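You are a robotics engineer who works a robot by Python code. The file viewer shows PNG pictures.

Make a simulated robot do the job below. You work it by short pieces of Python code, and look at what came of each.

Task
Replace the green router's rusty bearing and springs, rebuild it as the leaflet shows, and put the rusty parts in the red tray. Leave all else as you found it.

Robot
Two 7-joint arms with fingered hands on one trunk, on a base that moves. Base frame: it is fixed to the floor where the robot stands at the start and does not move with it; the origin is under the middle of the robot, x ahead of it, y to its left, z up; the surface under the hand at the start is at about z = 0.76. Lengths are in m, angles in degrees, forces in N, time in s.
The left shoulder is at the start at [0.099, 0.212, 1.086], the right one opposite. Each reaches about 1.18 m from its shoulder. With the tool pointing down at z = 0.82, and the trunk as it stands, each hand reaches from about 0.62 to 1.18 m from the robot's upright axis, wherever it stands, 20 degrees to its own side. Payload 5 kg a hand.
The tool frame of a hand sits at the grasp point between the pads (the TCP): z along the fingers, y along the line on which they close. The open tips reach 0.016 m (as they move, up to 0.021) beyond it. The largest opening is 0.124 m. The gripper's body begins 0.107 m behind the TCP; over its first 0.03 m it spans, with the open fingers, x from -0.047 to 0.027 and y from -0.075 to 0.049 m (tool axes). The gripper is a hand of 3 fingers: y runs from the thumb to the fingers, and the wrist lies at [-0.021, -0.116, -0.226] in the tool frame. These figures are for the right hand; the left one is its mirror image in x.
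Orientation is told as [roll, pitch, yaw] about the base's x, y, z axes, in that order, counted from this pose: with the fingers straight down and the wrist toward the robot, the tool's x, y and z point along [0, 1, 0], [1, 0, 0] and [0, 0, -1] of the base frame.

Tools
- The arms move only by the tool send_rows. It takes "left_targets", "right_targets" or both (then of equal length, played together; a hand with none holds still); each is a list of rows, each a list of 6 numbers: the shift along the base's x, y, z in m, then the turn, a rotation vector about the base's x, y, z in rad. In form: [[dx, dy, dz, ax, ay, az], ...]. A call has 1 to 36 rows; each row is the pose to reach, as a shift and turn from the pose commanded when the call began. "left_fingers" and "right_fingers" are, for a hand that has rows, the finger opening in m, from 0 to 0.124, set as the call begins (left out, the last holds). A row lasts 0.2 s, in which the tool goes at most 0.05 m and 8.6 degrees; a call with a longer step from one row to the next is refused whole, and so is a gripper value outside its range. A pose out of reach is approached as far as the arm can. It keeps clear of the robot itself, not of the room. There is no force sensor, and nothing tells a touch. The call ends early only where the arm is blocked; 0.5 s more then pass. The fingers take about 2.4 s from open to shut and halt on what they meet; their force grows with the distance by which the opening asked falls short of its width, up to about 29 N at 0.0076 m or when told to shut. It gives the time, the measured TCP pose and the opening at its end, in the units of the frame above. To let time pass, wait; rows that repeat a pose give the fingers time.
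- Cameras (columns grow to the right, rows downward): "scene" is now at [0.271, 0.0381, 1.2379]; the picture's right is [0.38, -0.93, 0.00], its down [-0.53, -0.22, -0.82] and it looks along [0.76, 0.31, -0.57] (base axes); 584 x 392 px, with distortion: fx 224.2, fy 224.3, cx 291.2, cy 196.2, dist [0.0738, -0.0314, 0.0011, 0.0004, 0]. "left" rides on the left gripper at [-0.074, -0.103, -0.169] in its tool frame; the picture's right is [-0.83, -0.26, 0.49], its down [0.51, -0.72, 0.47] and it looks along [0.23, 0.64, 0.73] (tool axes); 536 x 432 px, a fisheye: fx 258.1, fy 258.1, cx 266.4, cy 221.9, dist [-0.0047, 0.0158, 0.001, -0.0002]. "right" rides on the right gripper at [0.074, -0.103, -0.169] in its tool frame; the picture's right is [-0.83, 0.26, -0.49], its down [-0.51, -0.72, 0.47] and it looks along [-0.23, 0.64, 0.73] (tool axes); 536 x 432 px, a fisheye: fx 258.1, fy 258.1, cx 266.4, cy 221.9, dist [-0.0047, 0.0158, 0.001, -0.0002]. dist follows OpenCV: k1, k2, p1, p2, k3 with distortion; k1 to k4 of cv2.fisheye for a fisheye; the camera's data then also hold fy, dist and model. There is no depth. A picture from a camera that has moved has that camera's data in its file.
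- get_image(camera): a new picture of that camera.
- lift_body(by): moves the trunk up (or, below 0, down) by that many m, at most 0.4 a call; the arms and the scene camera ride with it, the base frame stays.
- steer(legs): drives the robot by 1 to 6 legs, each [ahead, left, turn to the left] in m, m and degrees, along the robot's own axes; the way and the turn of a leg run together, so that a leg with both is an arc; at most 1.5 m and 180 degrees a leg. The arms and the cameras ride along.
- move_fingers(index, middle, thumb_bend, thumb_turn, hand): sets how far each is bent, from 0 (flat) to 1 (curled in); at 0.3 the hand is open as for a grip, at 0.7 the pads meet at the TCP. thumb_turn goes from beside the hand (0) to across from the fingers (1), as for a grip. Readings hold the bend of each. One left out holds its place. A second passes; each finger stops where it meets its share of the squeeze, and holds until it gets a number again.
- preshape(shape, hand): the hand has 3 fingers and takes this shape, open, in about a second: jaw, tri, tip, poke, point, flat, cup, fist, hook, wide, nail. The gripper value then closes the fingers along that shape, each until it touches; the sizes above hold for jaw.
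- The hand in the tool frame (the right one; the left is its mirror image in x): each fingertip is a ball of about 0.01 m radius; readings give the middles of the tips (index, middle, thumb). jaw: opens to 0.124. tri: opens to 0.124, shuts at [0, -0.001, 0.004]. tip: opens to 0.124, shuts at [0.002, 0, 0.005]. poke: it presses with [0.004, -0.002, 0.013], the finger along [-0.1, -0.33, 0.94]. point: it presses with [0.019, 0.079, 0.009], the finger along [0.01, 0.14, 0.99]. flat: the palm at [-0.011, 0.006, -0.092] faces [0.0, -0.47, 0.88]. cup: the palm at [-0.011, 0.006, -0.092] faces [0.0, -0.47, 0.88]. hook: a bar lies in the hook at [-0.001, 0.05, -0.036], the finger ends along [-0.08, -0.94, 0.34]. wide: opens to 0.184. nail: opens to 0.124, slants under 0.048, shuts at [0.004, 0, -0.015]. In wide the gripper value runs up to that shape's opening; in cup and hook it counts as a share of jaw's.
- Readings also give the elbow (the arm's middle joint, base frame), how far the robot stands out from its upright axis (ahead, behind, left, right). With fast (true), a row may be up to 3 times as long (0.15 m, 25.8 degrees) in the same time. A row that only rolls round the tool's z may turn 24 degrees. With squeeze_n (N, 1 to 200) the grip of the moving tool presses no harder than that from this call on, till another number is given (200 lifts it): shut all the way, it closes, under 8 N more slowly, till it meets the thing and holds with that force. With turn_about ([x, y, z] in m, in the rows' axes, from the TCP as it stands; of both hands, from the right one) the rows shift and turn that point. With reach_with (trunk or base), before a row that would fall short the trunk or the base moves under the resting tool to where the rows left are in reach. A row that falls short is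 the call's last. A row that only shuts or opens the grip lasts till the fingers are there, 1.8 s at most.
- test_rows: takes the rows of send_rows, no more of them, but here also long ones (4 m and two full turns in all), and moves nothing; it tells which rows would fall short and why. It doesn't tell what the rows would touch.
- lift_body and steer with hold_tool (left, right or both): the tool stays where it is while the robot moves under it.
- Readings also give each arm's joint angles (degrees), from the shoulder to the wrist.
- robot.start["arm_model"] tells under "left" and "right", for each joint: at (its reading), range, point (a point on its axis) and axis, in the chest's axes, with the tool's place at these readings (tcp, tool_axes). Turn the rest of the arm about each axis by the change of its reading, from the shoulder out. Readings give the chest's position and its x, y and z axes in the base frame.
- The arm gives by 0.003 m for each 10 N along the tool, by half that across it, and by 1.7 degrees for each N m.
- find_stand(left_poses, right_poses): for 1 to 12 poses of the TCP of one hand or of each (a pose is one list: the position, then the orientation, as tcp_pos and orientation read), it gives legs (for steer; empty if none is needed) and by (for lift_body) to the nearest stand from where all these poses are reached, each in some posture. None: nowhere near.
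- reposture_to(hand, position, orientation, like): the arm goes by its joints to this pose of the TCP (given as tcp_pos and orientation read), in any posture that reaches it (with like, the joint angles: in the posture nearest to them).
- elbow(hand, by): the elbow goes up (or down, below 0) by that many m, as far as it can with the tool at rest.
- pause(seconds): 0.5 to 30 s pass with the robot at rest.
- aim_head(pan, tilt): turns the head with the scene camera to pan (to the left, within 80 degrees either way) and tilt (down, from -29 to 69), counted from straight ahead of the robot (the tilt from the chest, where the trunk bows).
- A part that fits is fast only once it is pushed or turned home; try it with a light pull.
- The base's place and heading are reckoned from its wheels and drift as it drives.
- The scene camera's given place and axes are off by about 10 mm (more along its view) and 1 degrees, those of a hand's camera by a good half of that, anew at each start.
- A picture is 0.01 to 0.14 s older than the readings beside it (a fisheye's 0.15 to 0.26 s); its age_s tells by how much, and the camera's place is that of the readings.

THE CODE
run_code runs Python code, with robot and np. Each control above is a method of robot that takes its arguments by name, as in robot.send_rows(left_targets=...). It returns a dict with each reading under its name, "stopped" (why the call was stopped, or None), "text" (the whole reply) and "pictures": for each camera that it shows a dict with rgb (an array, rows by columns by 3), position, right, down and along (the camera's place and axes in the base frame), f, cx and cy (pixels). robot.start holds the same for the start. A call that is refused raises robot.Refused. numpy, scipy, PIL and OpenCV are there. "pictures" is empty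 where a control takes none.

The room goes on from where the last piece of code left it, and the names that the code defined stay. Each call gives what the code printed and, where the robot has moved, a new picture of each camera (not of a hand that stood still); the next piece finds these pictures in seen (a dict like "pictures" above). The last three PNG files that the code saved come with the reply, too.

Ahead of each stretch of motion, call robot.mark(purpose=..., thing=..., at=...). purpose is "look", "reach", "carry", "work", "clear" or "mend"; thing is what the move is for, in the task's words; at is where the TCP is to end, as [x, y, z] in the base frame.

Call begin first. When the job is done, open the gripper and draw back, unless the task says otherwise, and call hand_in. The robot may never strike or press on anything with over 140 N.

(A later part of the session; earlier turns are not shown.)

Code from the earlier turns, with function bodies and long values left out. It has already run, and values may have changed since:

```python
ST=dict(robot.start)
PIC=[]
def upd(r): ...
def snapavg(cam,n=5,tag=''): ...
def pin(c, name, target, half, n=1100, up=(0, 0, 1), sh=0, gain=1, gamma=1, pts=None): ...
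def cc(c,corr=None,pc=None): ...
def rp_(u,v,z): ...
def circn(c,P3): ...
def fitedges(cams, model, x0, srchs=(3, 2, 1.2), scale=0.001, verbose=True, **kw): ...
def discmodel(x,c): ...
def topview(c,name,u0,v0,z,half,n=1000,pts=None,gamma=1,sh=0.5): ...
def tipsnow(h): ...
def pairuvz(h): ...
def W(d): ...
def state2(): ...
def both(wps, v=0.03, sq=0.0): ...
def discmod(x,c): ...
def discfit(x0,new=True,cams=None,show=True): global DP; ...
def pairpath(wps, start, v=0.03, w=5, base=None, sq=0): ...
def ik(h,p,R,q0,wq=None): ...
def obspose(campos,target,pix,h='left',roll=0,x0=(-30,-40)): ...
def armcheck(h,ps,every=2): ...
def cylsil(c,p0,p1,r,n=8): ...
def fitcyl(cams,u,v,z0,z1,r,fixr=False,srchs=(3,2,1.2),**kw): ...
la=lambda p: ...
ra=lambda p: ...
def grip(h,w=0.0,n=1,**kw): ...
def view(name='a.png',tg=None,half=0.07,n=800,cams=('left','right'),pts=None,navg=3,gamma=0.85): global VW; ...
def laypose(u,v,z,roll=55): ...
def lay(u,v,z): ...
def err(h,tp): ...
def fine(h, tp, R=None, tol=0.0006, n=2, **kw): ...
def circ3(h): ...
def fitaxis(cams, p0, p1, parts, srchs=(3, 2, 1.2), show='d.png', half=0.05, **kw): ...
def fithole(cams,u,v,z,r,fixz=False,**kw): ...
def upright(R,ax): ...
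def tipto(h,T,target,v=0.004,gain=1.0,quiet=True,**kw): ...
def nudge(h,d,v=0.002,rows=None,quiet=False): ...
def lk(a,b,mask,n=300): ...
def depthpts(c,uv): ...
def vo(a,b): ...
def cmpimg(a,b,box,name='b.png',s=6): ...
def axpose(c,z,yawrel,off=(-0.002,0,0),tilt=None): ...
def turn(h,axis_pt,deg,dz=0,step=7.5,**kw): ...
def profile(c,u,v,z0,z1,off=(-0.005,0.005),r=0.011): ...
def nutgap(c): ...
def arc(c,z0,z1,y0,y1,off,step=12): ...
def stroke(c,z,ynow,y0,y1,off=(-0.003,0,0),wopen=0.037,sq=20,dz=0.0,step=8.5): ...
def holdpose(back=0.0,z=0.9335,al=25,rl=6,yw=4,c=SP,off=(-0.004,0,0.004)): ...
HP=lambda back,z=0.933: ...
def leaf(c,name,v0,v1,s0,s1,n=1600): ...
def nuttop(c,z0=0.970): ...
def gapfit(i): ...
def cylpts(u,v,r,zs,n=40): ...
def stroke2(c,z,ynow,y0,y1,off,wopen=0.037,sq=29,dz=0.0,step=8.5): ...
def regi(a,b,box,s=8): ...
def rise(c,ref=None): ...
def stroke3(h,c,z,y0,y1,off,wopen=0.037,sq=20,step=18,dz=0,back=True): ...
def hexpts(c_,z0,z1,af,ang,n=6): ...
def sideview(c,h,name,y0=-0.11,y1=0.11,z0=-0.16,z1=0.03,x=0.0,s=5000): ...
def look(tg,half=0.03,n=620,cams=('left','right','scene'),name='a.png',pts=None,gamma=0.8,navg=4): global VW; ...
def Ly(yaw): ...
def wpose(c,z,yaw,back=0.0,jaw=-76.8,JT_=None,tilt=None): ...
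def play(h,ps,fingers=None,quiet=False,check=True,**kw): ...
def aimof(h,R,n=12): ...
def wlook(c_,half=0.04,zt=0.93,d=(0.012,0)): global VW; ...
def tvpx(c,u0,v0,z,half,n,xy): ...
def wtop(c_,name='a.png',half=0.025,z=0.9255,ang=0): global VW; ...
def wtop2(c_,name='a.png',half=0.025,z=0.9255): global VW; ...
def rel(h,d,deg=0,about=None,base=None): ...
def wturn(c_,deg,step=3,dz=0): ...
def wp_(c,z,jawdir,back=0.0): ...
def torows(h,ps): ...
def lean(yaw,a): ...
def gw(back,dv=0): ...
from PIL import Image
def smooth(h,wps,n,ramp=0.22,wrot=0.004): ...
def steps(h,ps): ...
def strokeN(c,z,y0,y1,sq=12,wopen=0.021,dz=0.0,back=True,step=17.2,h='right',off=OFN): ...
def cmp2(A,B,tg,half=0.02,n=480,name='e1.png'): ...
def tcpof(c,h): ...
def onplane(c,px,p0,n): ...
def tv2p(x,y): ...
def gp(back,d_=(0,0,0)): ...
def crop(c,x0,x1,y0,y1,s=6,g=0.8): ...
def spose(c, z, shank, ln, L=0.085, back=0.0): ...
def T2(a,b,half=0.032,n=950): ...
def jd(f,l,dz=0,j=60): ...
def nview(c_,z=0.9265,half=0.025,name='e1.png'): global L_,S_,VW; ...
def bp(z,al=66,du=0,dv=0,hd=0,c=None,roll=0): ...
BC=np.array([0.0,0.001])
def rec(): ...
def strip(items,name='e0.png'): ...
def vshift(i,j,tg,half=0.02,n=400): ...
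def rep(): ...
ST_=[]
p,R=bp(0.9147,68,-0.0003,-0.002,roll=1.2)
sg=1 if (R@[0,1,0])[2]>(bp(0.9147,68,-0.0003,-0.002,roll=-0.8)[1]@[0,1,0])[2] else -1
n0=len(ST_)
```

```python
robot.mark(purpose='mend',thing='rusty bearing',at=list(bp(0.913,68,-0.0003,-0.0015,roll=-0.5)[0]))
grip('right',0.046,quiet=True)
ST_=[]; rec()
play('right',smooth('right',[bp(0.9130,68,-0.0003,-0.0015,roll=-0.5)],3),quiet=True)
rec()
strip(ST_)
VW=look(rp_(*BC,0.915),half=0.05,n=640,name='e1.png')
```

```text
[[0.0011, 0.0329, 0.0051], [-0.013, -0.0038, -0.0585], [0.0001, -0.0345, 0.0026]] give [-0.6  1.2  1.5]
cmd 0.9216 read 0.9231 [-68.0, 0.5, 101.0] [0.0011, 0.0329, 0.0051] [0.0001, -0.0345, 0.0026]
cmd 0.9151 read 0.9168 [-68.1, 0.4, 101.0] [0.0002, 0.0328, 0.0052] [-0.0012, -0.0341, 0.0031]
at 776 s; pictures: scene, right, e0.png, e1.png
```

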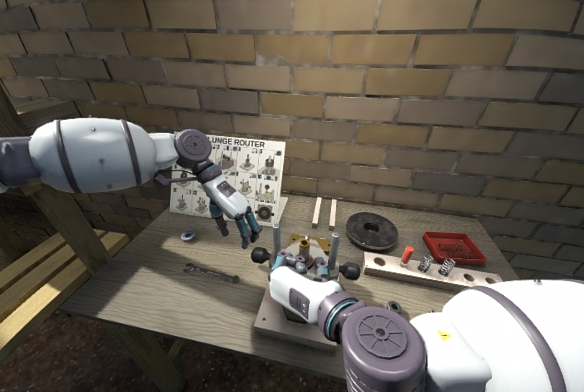

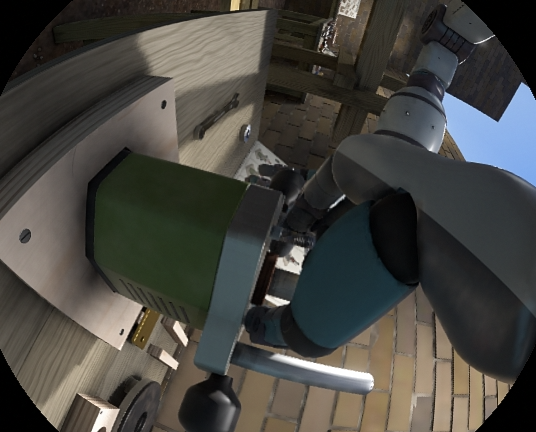

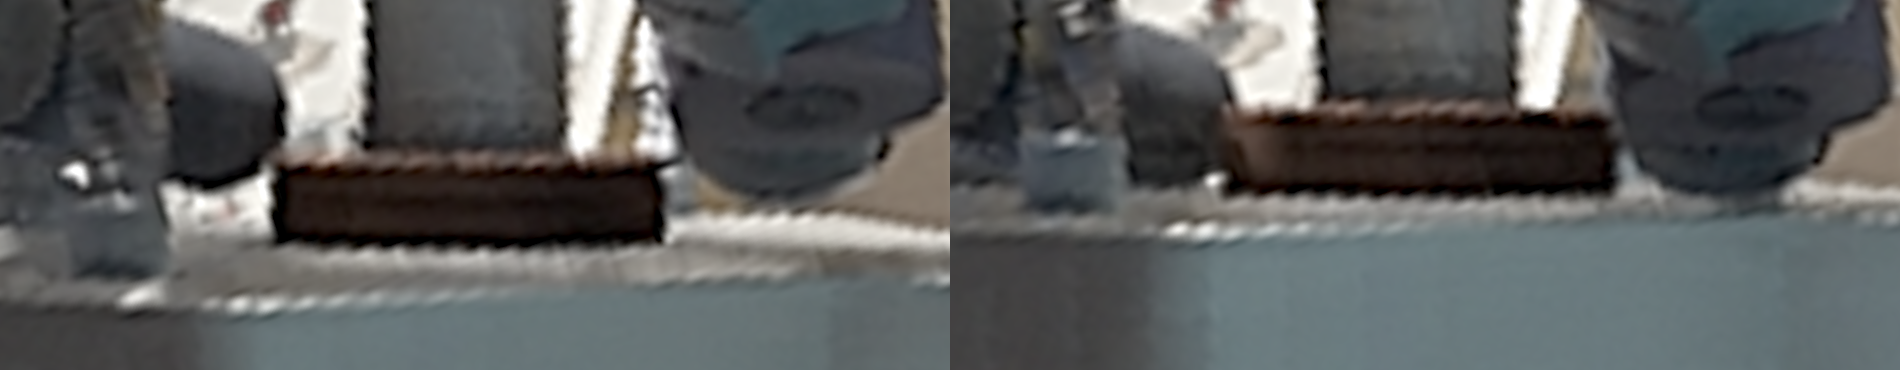

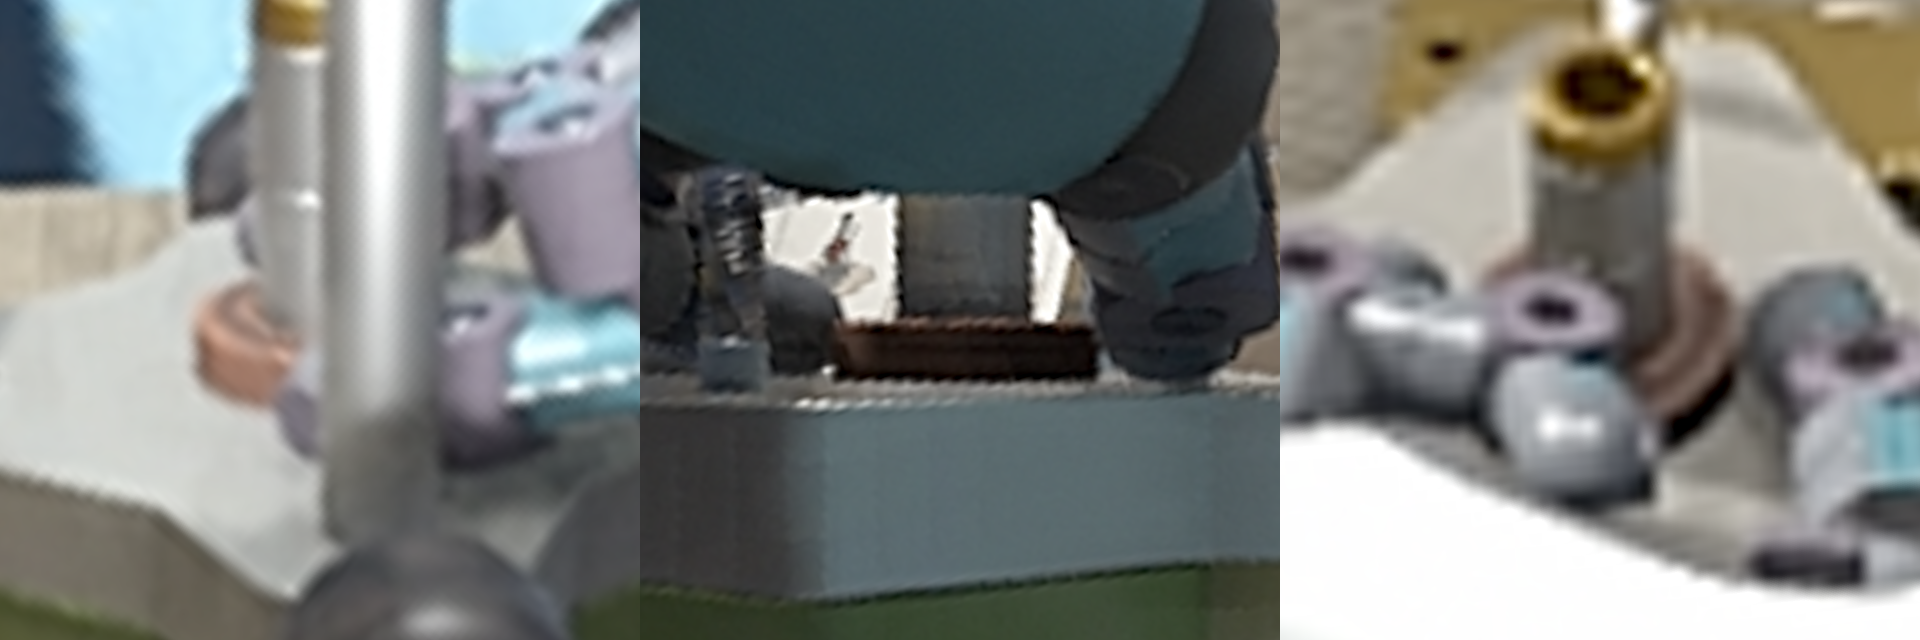

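```python
robot.mark(purpose='work',thing='rusty bearing',at=list(bp(0.925,68,-0.0003,-0.0015,roll=-1.5)[0]))
grip('right',0.0,squeeze_n=7,quiet=True); rec(); rep()
n0=len(ST_)-1
for z,r_ in ((0.9155,-1.5),(0.917,-2.0),(0.9185,-2.0)):
    play('right',[bp(z,68,-0.0003,-0.0015,roll=r_)],quiet=True); rec(); rep()
    f=ST['right_fingertips']
    if f[0][1]-f[2][1]<0.051: print('riding'); break
strip(ST_[n0:])
```

```text
[[0.0013, 0.0309, 0.005], [-0.0123, -0.0041, -0.057], [-0.0009, -0.0311, 0.0027]] give [-0.1  1.   1.9]
cmd 0.9151 read 0.9170 [-68.1, 0.4, 101.2] [0.0013, 0.0309, 0.005] [-0.0009, -0.0311, 0.0027]
  cmd dz 0.0 flange corner [ 0.2  -0.92] board [ 0.61 -0.44] w 0.0426
cmd 0.9175 read 0.9182 [-67.9, 1.4, 101.3] [0.0013, 0.0267, 0.0061] [-0.0001, -0.0317, 0.0034]
  cmd dz 2.5 flange corner [0.25 1.35] board [-1.47  0.97] w 0.0355
cmd 0.9190 read 0.9191 [-68.0, 1.7, 101.7] [0.0006, 0.0264, 0.0051] [-0.0006, -0.0304, 0.0029]
  cmd dz 4.0 flange corner [-0.38  2.29] board [-3.14  2.1 ] w 0.0358
cmd 0.9205 read 0.9202 [-68.0, 1.8, 101.6] [0.0006, 0.0264, 0.0051] [-0.0002, -0.0304, 0.0038]
  cmd dz 5.5 flange corner [-0.68  3.7 ] board [-3.67  2.59] w 0.034
at 779 s; pictures: scene, right, e0.png
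```

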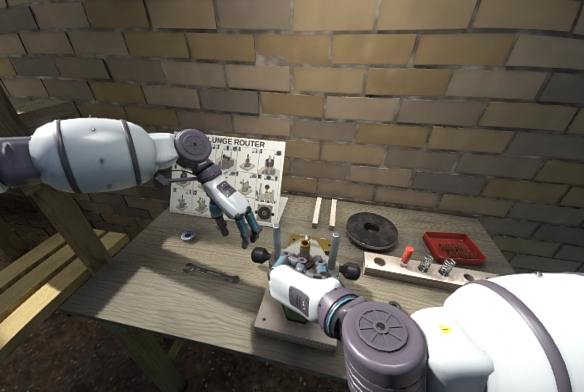

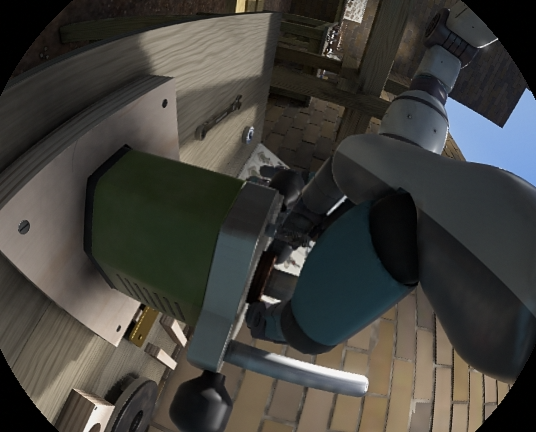

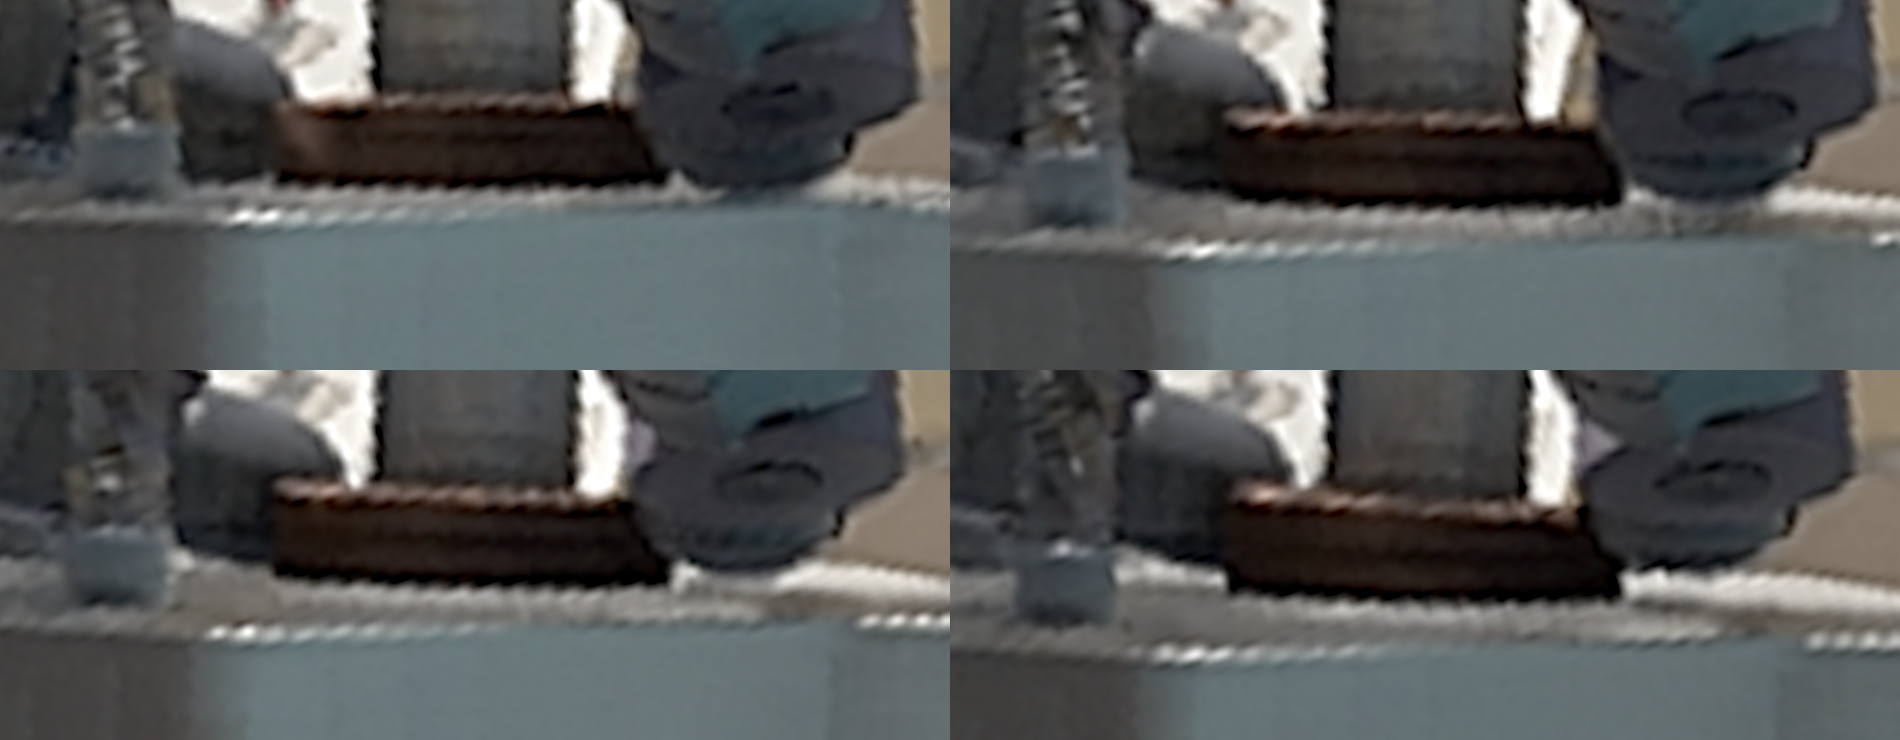

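```python
robot.mark(purpose='work',thing='rusty bearing',at=list(bp(0.92,68,-0.0003,0.0005,roll=-0.5)[0]))
play('right',[bp(0.9155,68,-0.0003,-0.0015,roll=0),bp(0.9120,68,-0.0003,-0.0015,roll=0),bp(0.9125,68,-0.0003,0.0005,roll=0)],quiet=True); rec(); rep()
n0=len(ST_)-1
for z,r_ in ((0.9152,-0.7),(0.9167,-1.2),(0.9182,-1.2)):
    play('right',[bp(z,68,-0.0003,0.0005,roll=r_)],quiet=True); rec(); rep()
    f=ST['right_fingertips']
    if f[0][1]-f[2][1]<0.051: print('riding'); break
strip(ST_[n0:])
```

```text
cmd 0.9146 read 0.9187 [-68.1, -0.2, 100.9] [0.0017, 0.0253, 0.0044] [-0.001, -0.0312, 0.0025]
  cmd dz -0.5 flange corner [ 1.39 -0.17] board [ 2.52 -1.41] w 0.034
cmd 0.9173 read 0.9185 [-67.9, 0.8, 100.8] [0.0017, 0.0253, 0.0044] [0.0, -0.0314, 0.0039]
  cmd dz 2.2 flange corner [2.02 0.07] board [ 1.87 -1.01] w 0.0356
cmd 0.9188 read 0.9199 [-68.0, 1.1, 101.2] [0.0017, 0.0253, 0.0044] [0.0, -0.0314, 0.0039]
  cmd dz 3.7 flange corner [1.02 1.51] board [-0.26  0.39] w 0.0356
cmd 0.9203 read 0.9203 [-68.0, 1.1, 101.2] [0.0003, 0.0259, 0.0047] [0.0005, -0.0309, 0.0033]
  cmd dz 5.2 flange corner [0.83 1.73] board [-0.35  0.44] w 0.0351
at 782 s; pictures: scene, e0.png
```

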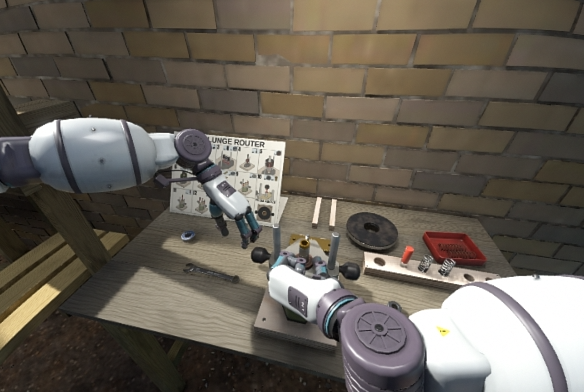

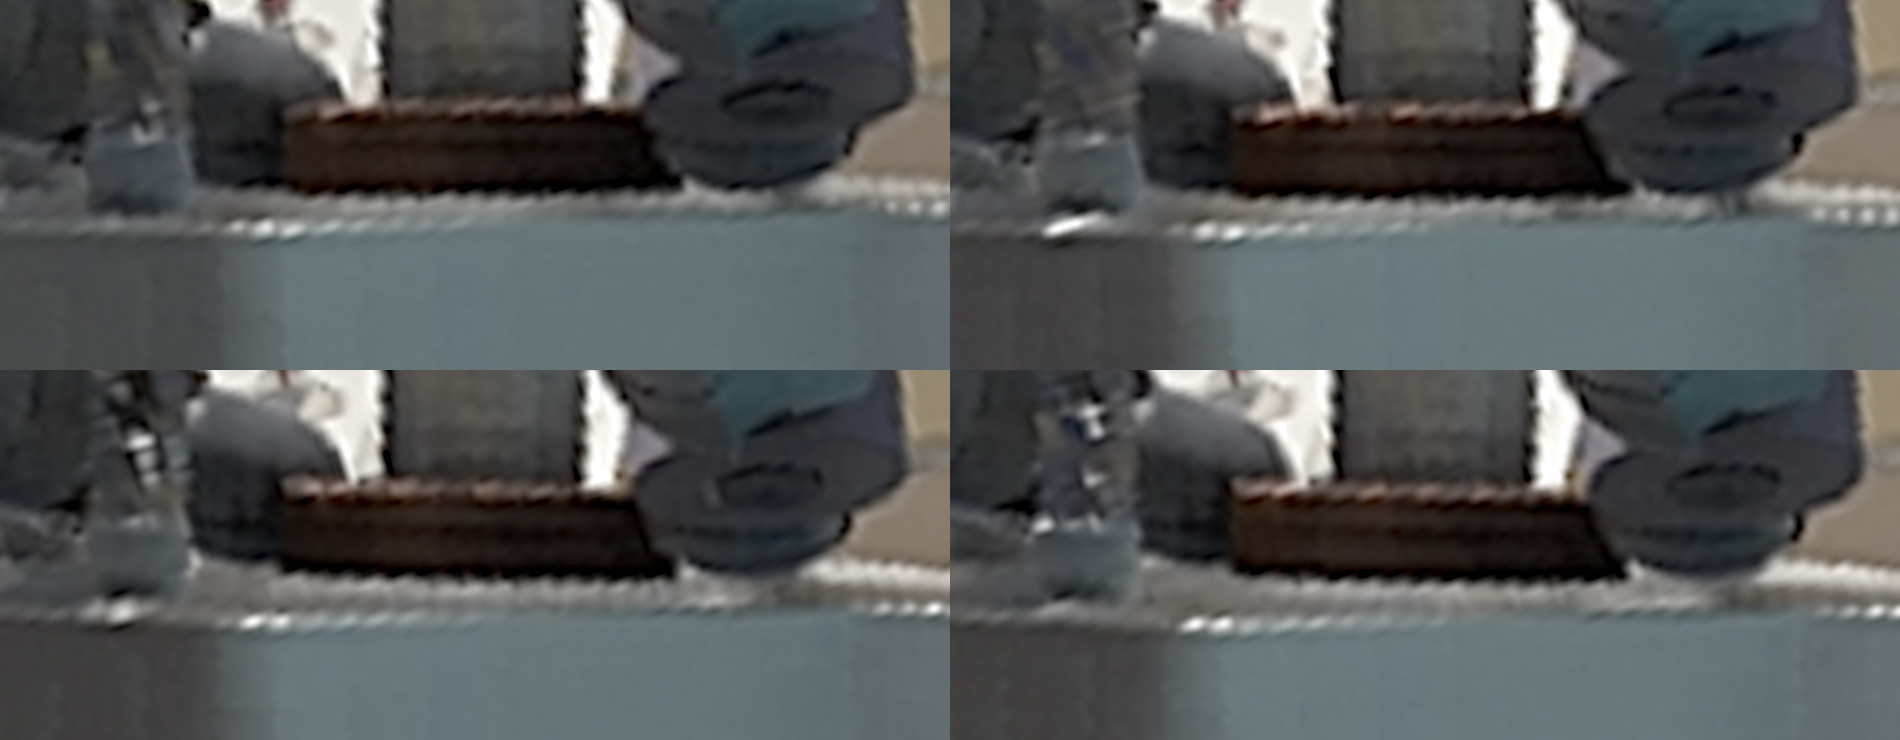

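```python
n0=len(ST_)
for z,r_,sq in ((0.9195,-1.2,9),(0.9208,-1.2,9)):
    play('right',[bp(z,68,-0.0003,0.0005,roll=r_)],quiet=True,squeeze_n=sq); rec(); rep()
    f=ST['right_fingertips']
    if f[0][1]-f[2][1]<0.051: print('riding'); break
strip(ST_[n0:])
```

```text
cmd 0.9216 read 0.9206 [-68.0, 1.1, 101.2] [0.0017, 0.0249, 0.0041] [0.0005, -0.0309, 0.0033]
  cmd dz 6.5 flange corner [0.89 3.46] board [-0.05  0.24] w 0.0356
cmd 0.9229 read 0.9241 [-68.0, 1.1, 101.2] [0.0017, 0.0242, 0.0053] [-0.0007, -0.0299, 0.0034]
  cmd dz 7.8 flange corner [2.36 5.43] board [0.24 0.07] w 0.0352
at 783 s; pictures: scene, right, e0.png
```

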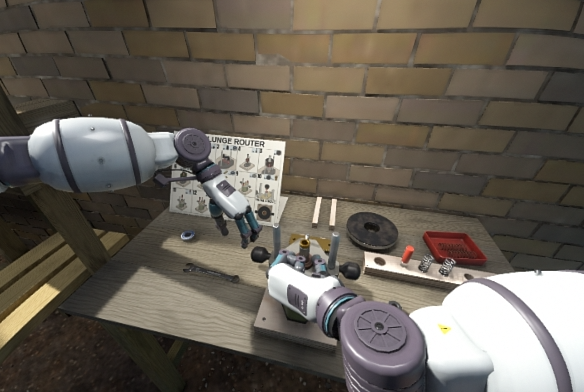

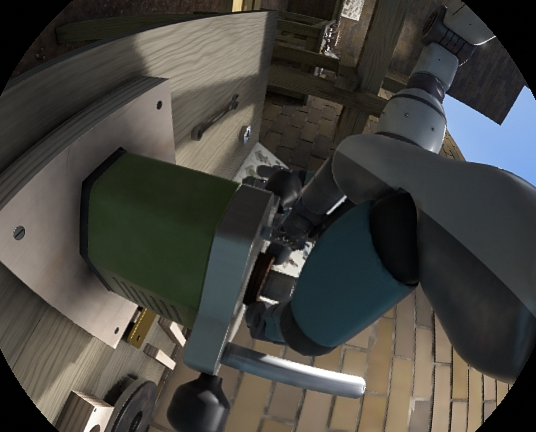

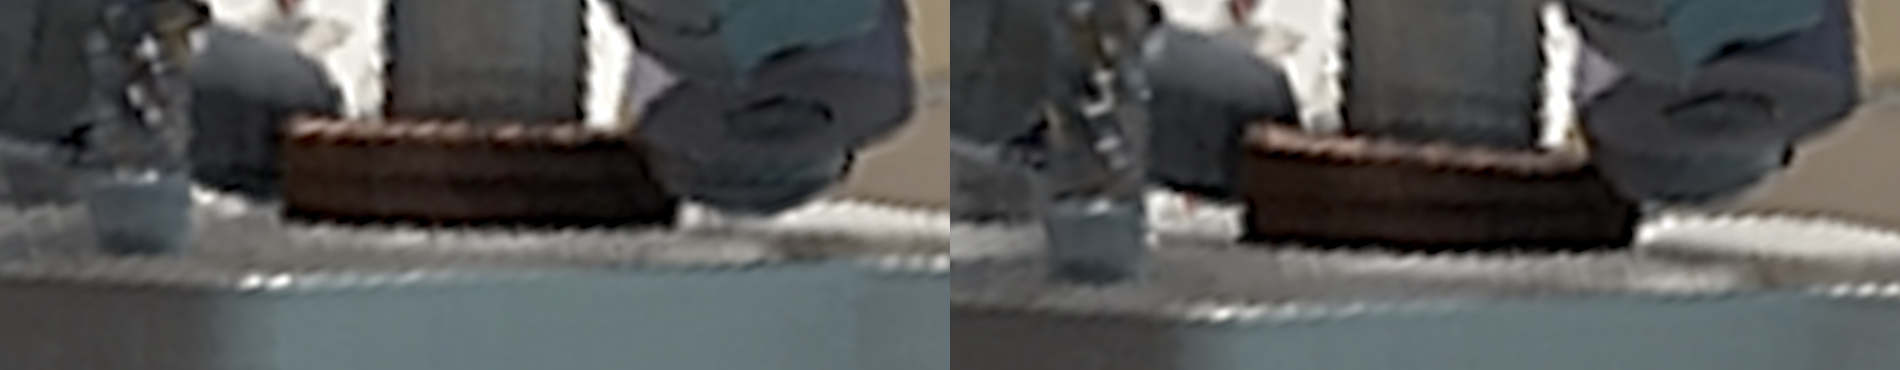

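```python
n0=len(ST_)-1
grip('right',0.0,squeeze_n=2,quiet=True,n=3); rec(); rep()
strip(ST_[n0:])
VW=look(rp_(*BC,0.915),half=0.05,n=640,name='e1.png')
```

```text
[[0.0013, 0.0241, 0.0056], [-0.0115, -0.0054, -0.0636], [-0.0007, -0.0299, 0.0034]] give [-0.6  0.4  1. ]
cmd 0.9229 read 0.9239 [-68.0, 1.1, 101.2] [0.0013, 0.0241, 0.0056] [-0.0007, -0.0299, 0.0034]
  cmd dz 7.8 flange corner [1.97 6.08] board [-0.08  0.28] w 0.0333
at 784 s; pictures: scene, e0.png, e1.png
```

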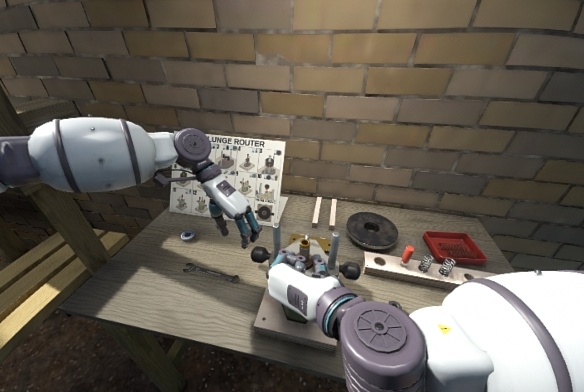

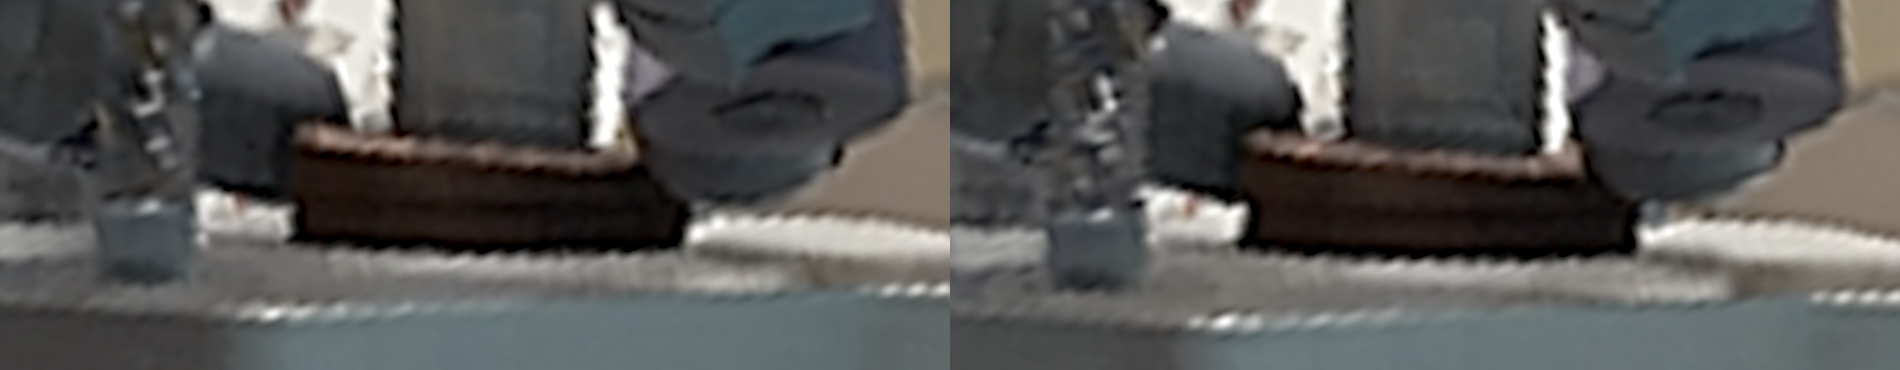

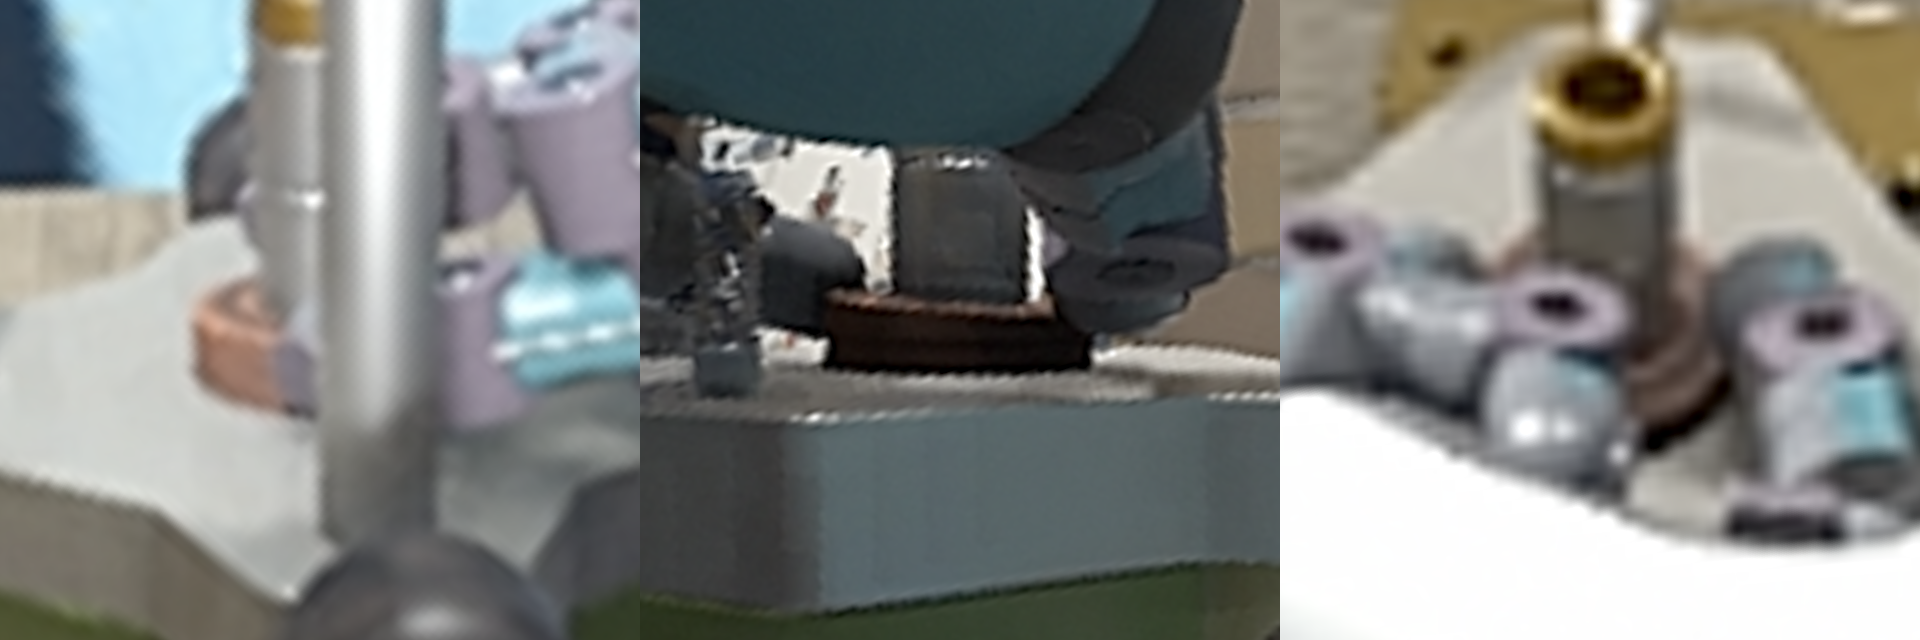

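```python
robot.mark(purpose='mend',thing='rusty bearing',at=list(bp(0.9197,68,-0.0003,-0.004,roll=-0.5)[0]))
grip('right',0.046,quiet=True)
B_=lambda z,dv=-0.0005,r=-0.5: bp(z,68,-0.0003,dv,roll=r)
play('right',smooth('right',[B_(0.9155)],3),quiet=True)
ST_=[]; rec()
grip('right',0.0,squeeze_n=4,quiet=True,n=2); rec()
rows=[B_(0.9125),B_(0.9125),B_(0.9200),B_(0.9255),B_(0.9255,-0.004),B_(0.9245,-0.004),B_(0.9205,-0.004)]
print(ST['right_fingertips'])
play('right',rows,quiet=True); rec(); rep()
strip(ST_)
VW=look(rp_(*BC,0.915),half=0.05,n=640,name='e1.png')
```

```text
[[0.0011, 0.0334, 0.0051], [-0.0132, -0.0046, -0.058], [0.0002, -0.0336, 0.0034]] give [-0.4  0.3  0.8]
cmd 0.9176 read 0.9188 [-67.9, 0.7, 100.9] [0.0011, 0.0334, 0.0051] [0.0002, -0.0336, 0.0034]
[[0.0007, 0.0261, 0.0045], [-0.013, -0.0051, -0.06], [0.0002, -0.0309, 0.0045]] give [-0.6  1.4  1.3]
cmd 0.9176 read 0.9189 [-67.9, 0.6, 100.9] [0.0007, 0.0261, 0.0045] [0.0002, -0.0309, 0.0045]
[[0.0007, 0.0261, 0.0045], [-0.013, -0.0051, -0.06], [0.0002, -0.0309, 0.0045]]
cmd 0.9226 read 0.9253 [-68.0, 0.8, 100.9] [0.0007, 0.0261, 0.0045] [-0.0006, -0.0275, 0.0031]
  cmd dz 5.0 flange corner [-2.48  6.07] board [-3.61  2.58] w 0.0323
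at 790 s; pictures: scene, right, e0.png, e1.png
```

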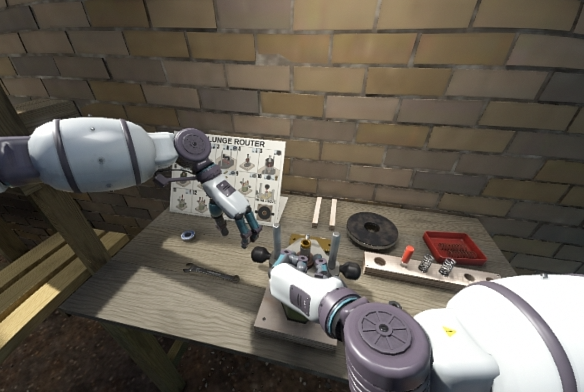

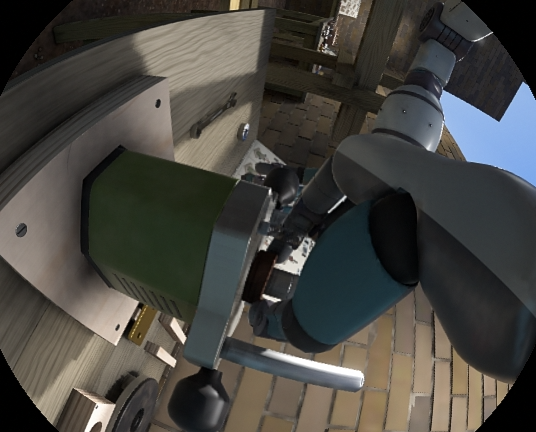

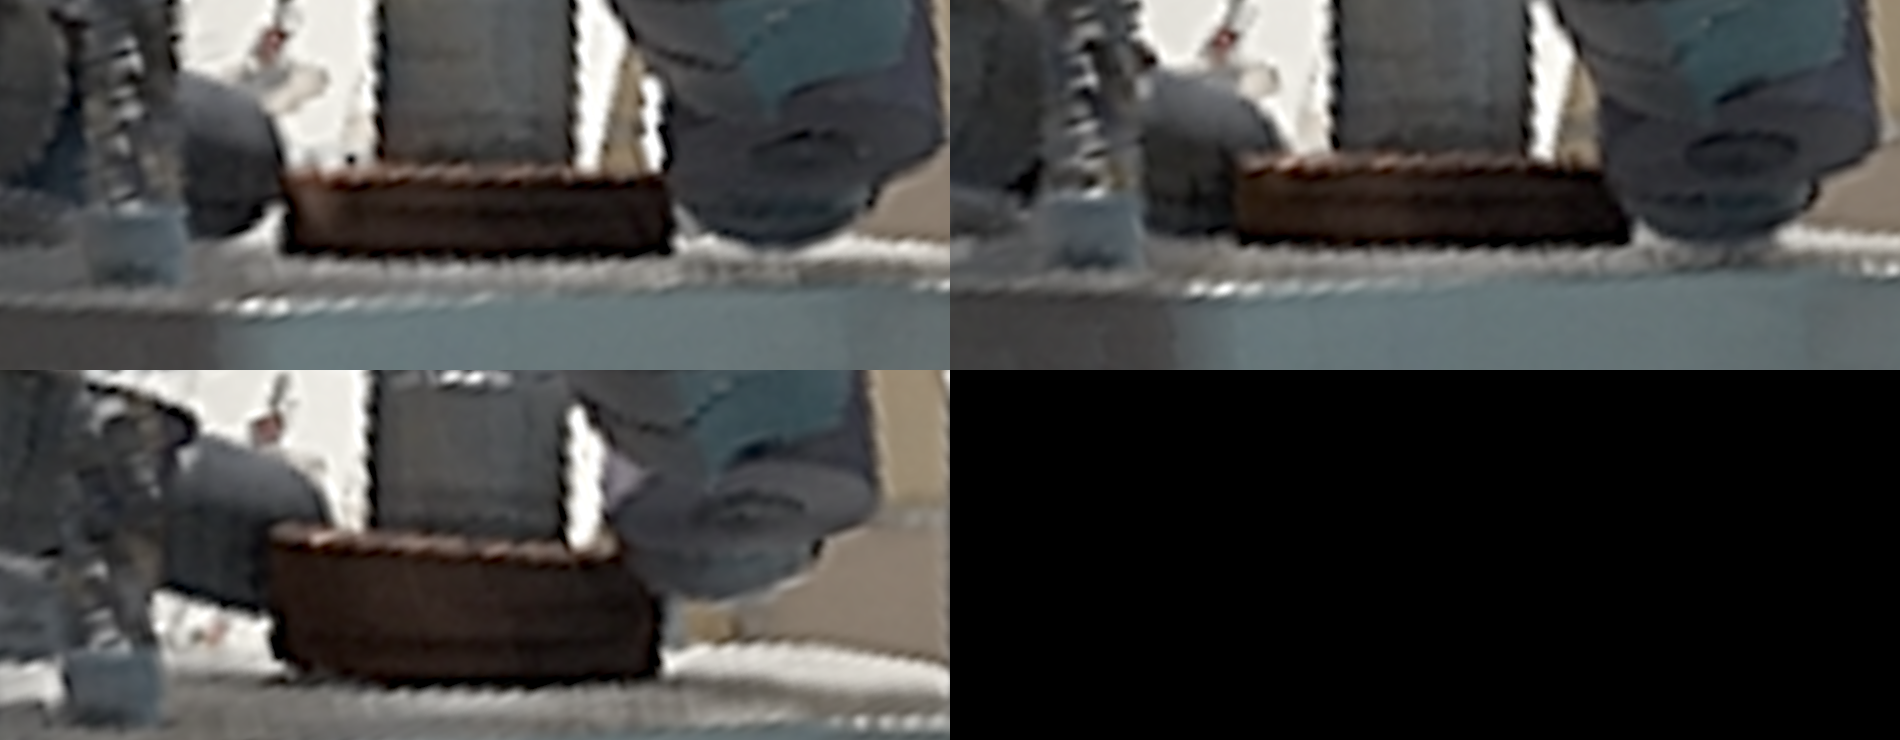

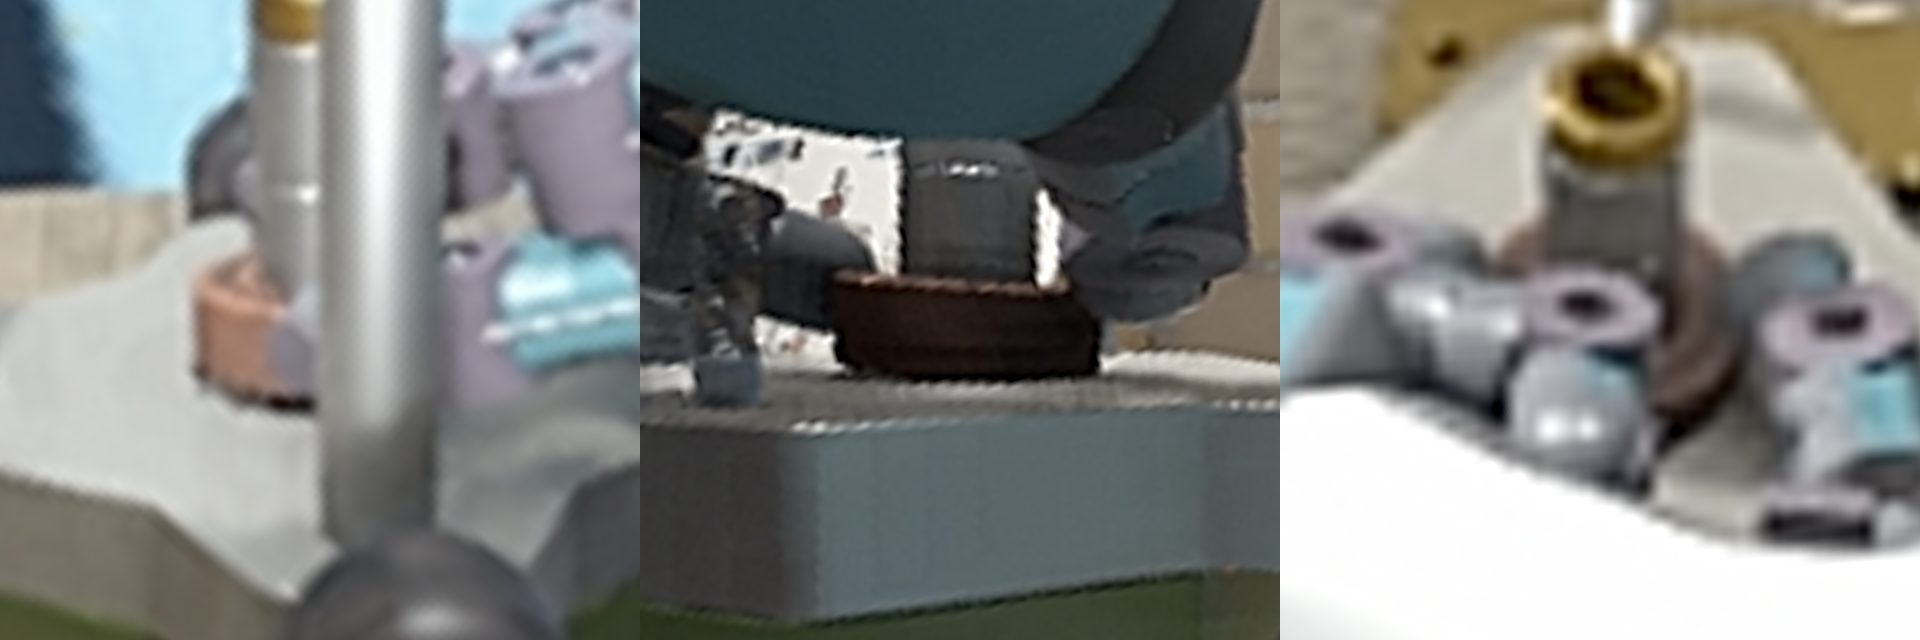

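```python
print(ST['right_bend'])
robot.mark(purpose='work',thing='rusty bearing',at=list(B_(0.918,-0.0055)[0]))
play('right',[B_(0.9205,-0.0058)],quiet=True); rec()
r=upd(robot.move_fingers(thumb_bend=0.55,hand='right')); print(ST['right_bend'],ST['right_fingertips']); rec()
strip(ST_[-2:])
```

```text
[0.58, 0.98, 0.59, 1.0]
cmd 0.9226 read 0.9243 [-68.0, 0.8, 101.0] [0.0008, 0.0271, 0.0055] [-0.0001, -0.0268, 0.0031]
[0.55, 0.98, 0.56, 1.0] [[0.0013, 0.0293, 0.0056], [-0.0117, -0.0039, -0.0659], [-0.002, -0.0336, 0.0033]]
cmd 0.9226 read 0.9242 [-67.9, 0.8, 100.9] [0.0013, 0.0293, 0.0056] [-0.002, -0.0336, 0.0033]
at 791 s; pictures: scene, right, e0.png
```

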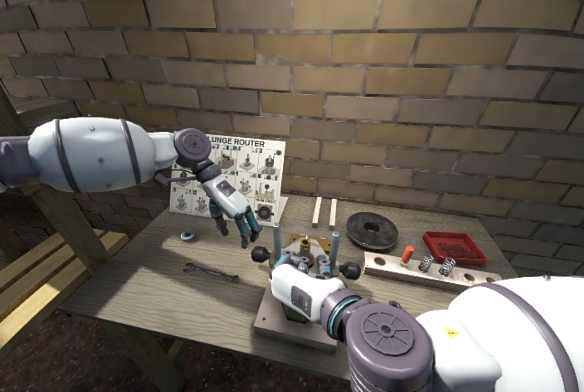

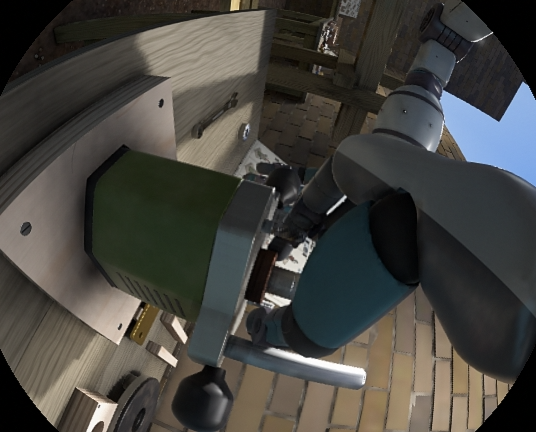

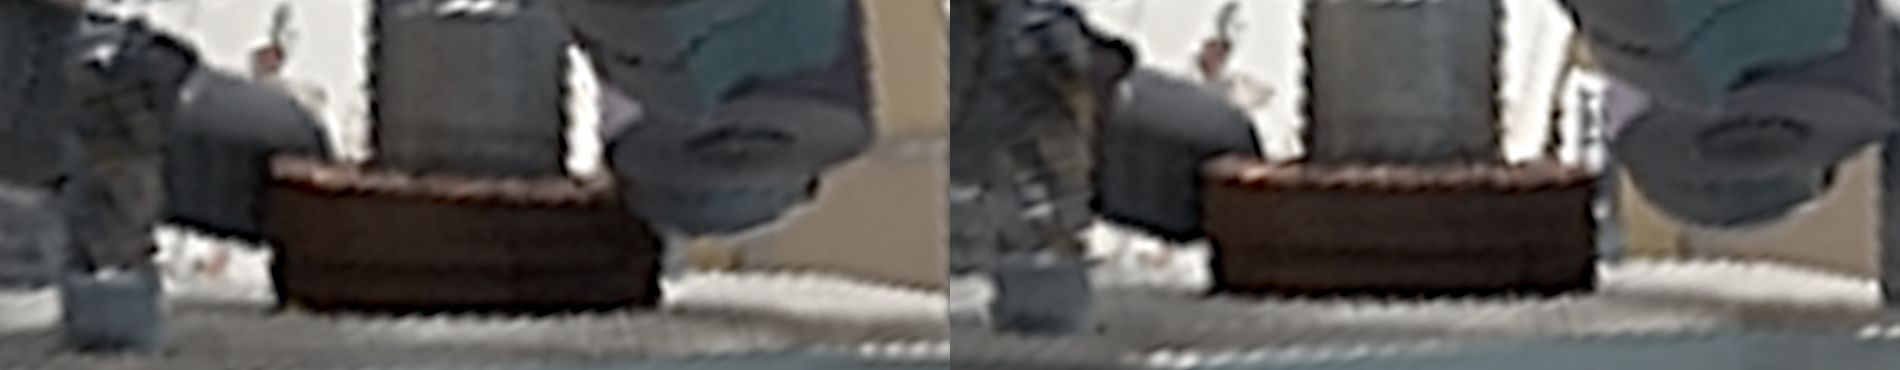

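```python
print(ST['right_shape'])
c=snapavg('scene',5)
Image.fromarray(pin(cc(c),None,rp_(0.263,-0.427,0.77),0.1,900,sh=0.8,gamma=0.7)).save('e0.png')
best=[]
for i,c in enumerate(PIC):
    d=rp_(0.263,-0.427,0.77)-c['position']; dist=np.linalg.norm(d); ang=np.degrees(np.arccos(d@c['along']/dist))
    if ang<48 and dist<0.45: best.append((i,c['cam'],round(dist,2),c['st']['clock']))
print(best)
```

```text
fingers
[(40, 'right', np.float64(0.34), 42.5), (43, 'right', np.float64(0.31), 44.6), (46, 'right', np.float64(0.38), 46.9), (55, 'right', np.float64(0.24), 62.4), (59, 'right', np.float64(0.26), 75.1), (74, 'right', np.float64(0.44), 96.0), (76, 'right', np.float64(0.43), 97.2), (78, 'right', np.float64(0.43), 97.7), (80, 'right', np.float64(0.43), 98.5), (82, 'right', np.float64(0.42), 100.4), (85, 'right', np.float64(0.42), 102.7)]
at 791 s; pictures: e0.png
```

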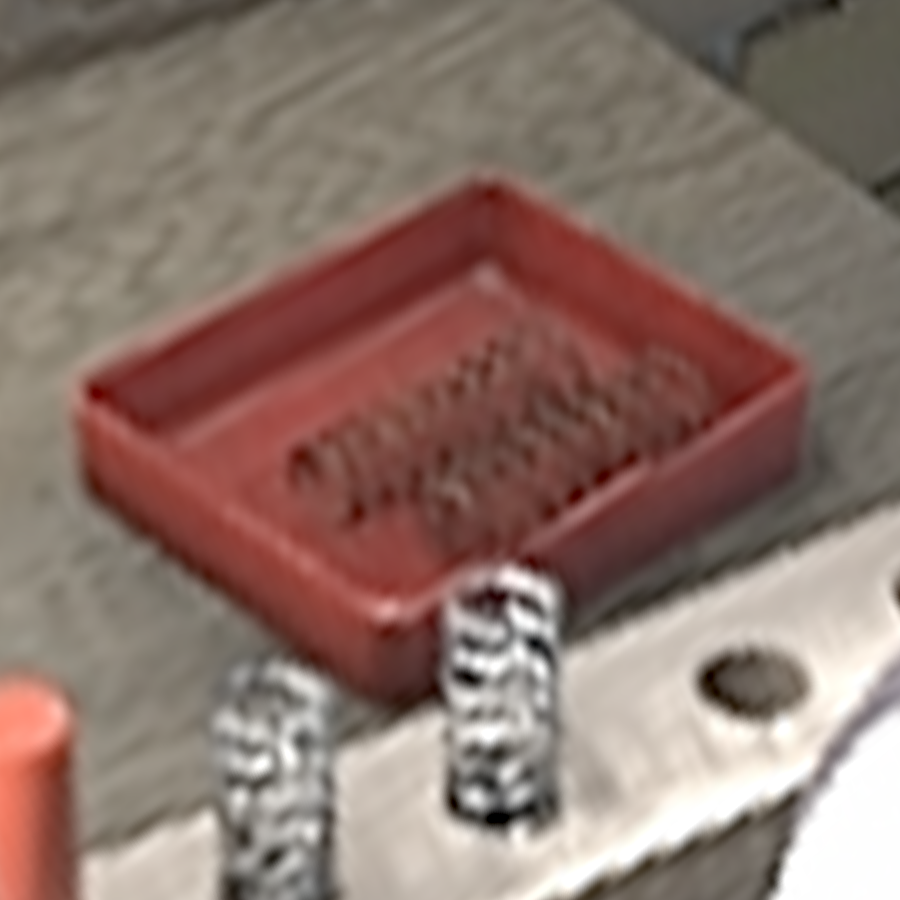

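```python
c=cc(snapavg('scene',6))
a=topview(c,None,0.263,-0.427,0.777,0.08,800,gamma=0.7,sh=0.8)
b=topview(c,None,0.263,-0.427,0.787,0.08,800,gamma=0.7,sh=0.8)
Image.fromarray(np.hstack([a,b])).save('e0.png')
print([ (i,PIC[i]['tag']) for i in (55,59)])
Image.fromarray(topview(cc(PIC[59]),None,0.263,-0.427,0.777,0.08,800,gamma=0.7,sh=0.8)).save('e1.png')
```

```text
[(55, ''), (59, '')]
at 791 s; pictures: e0.png, e1.png
```

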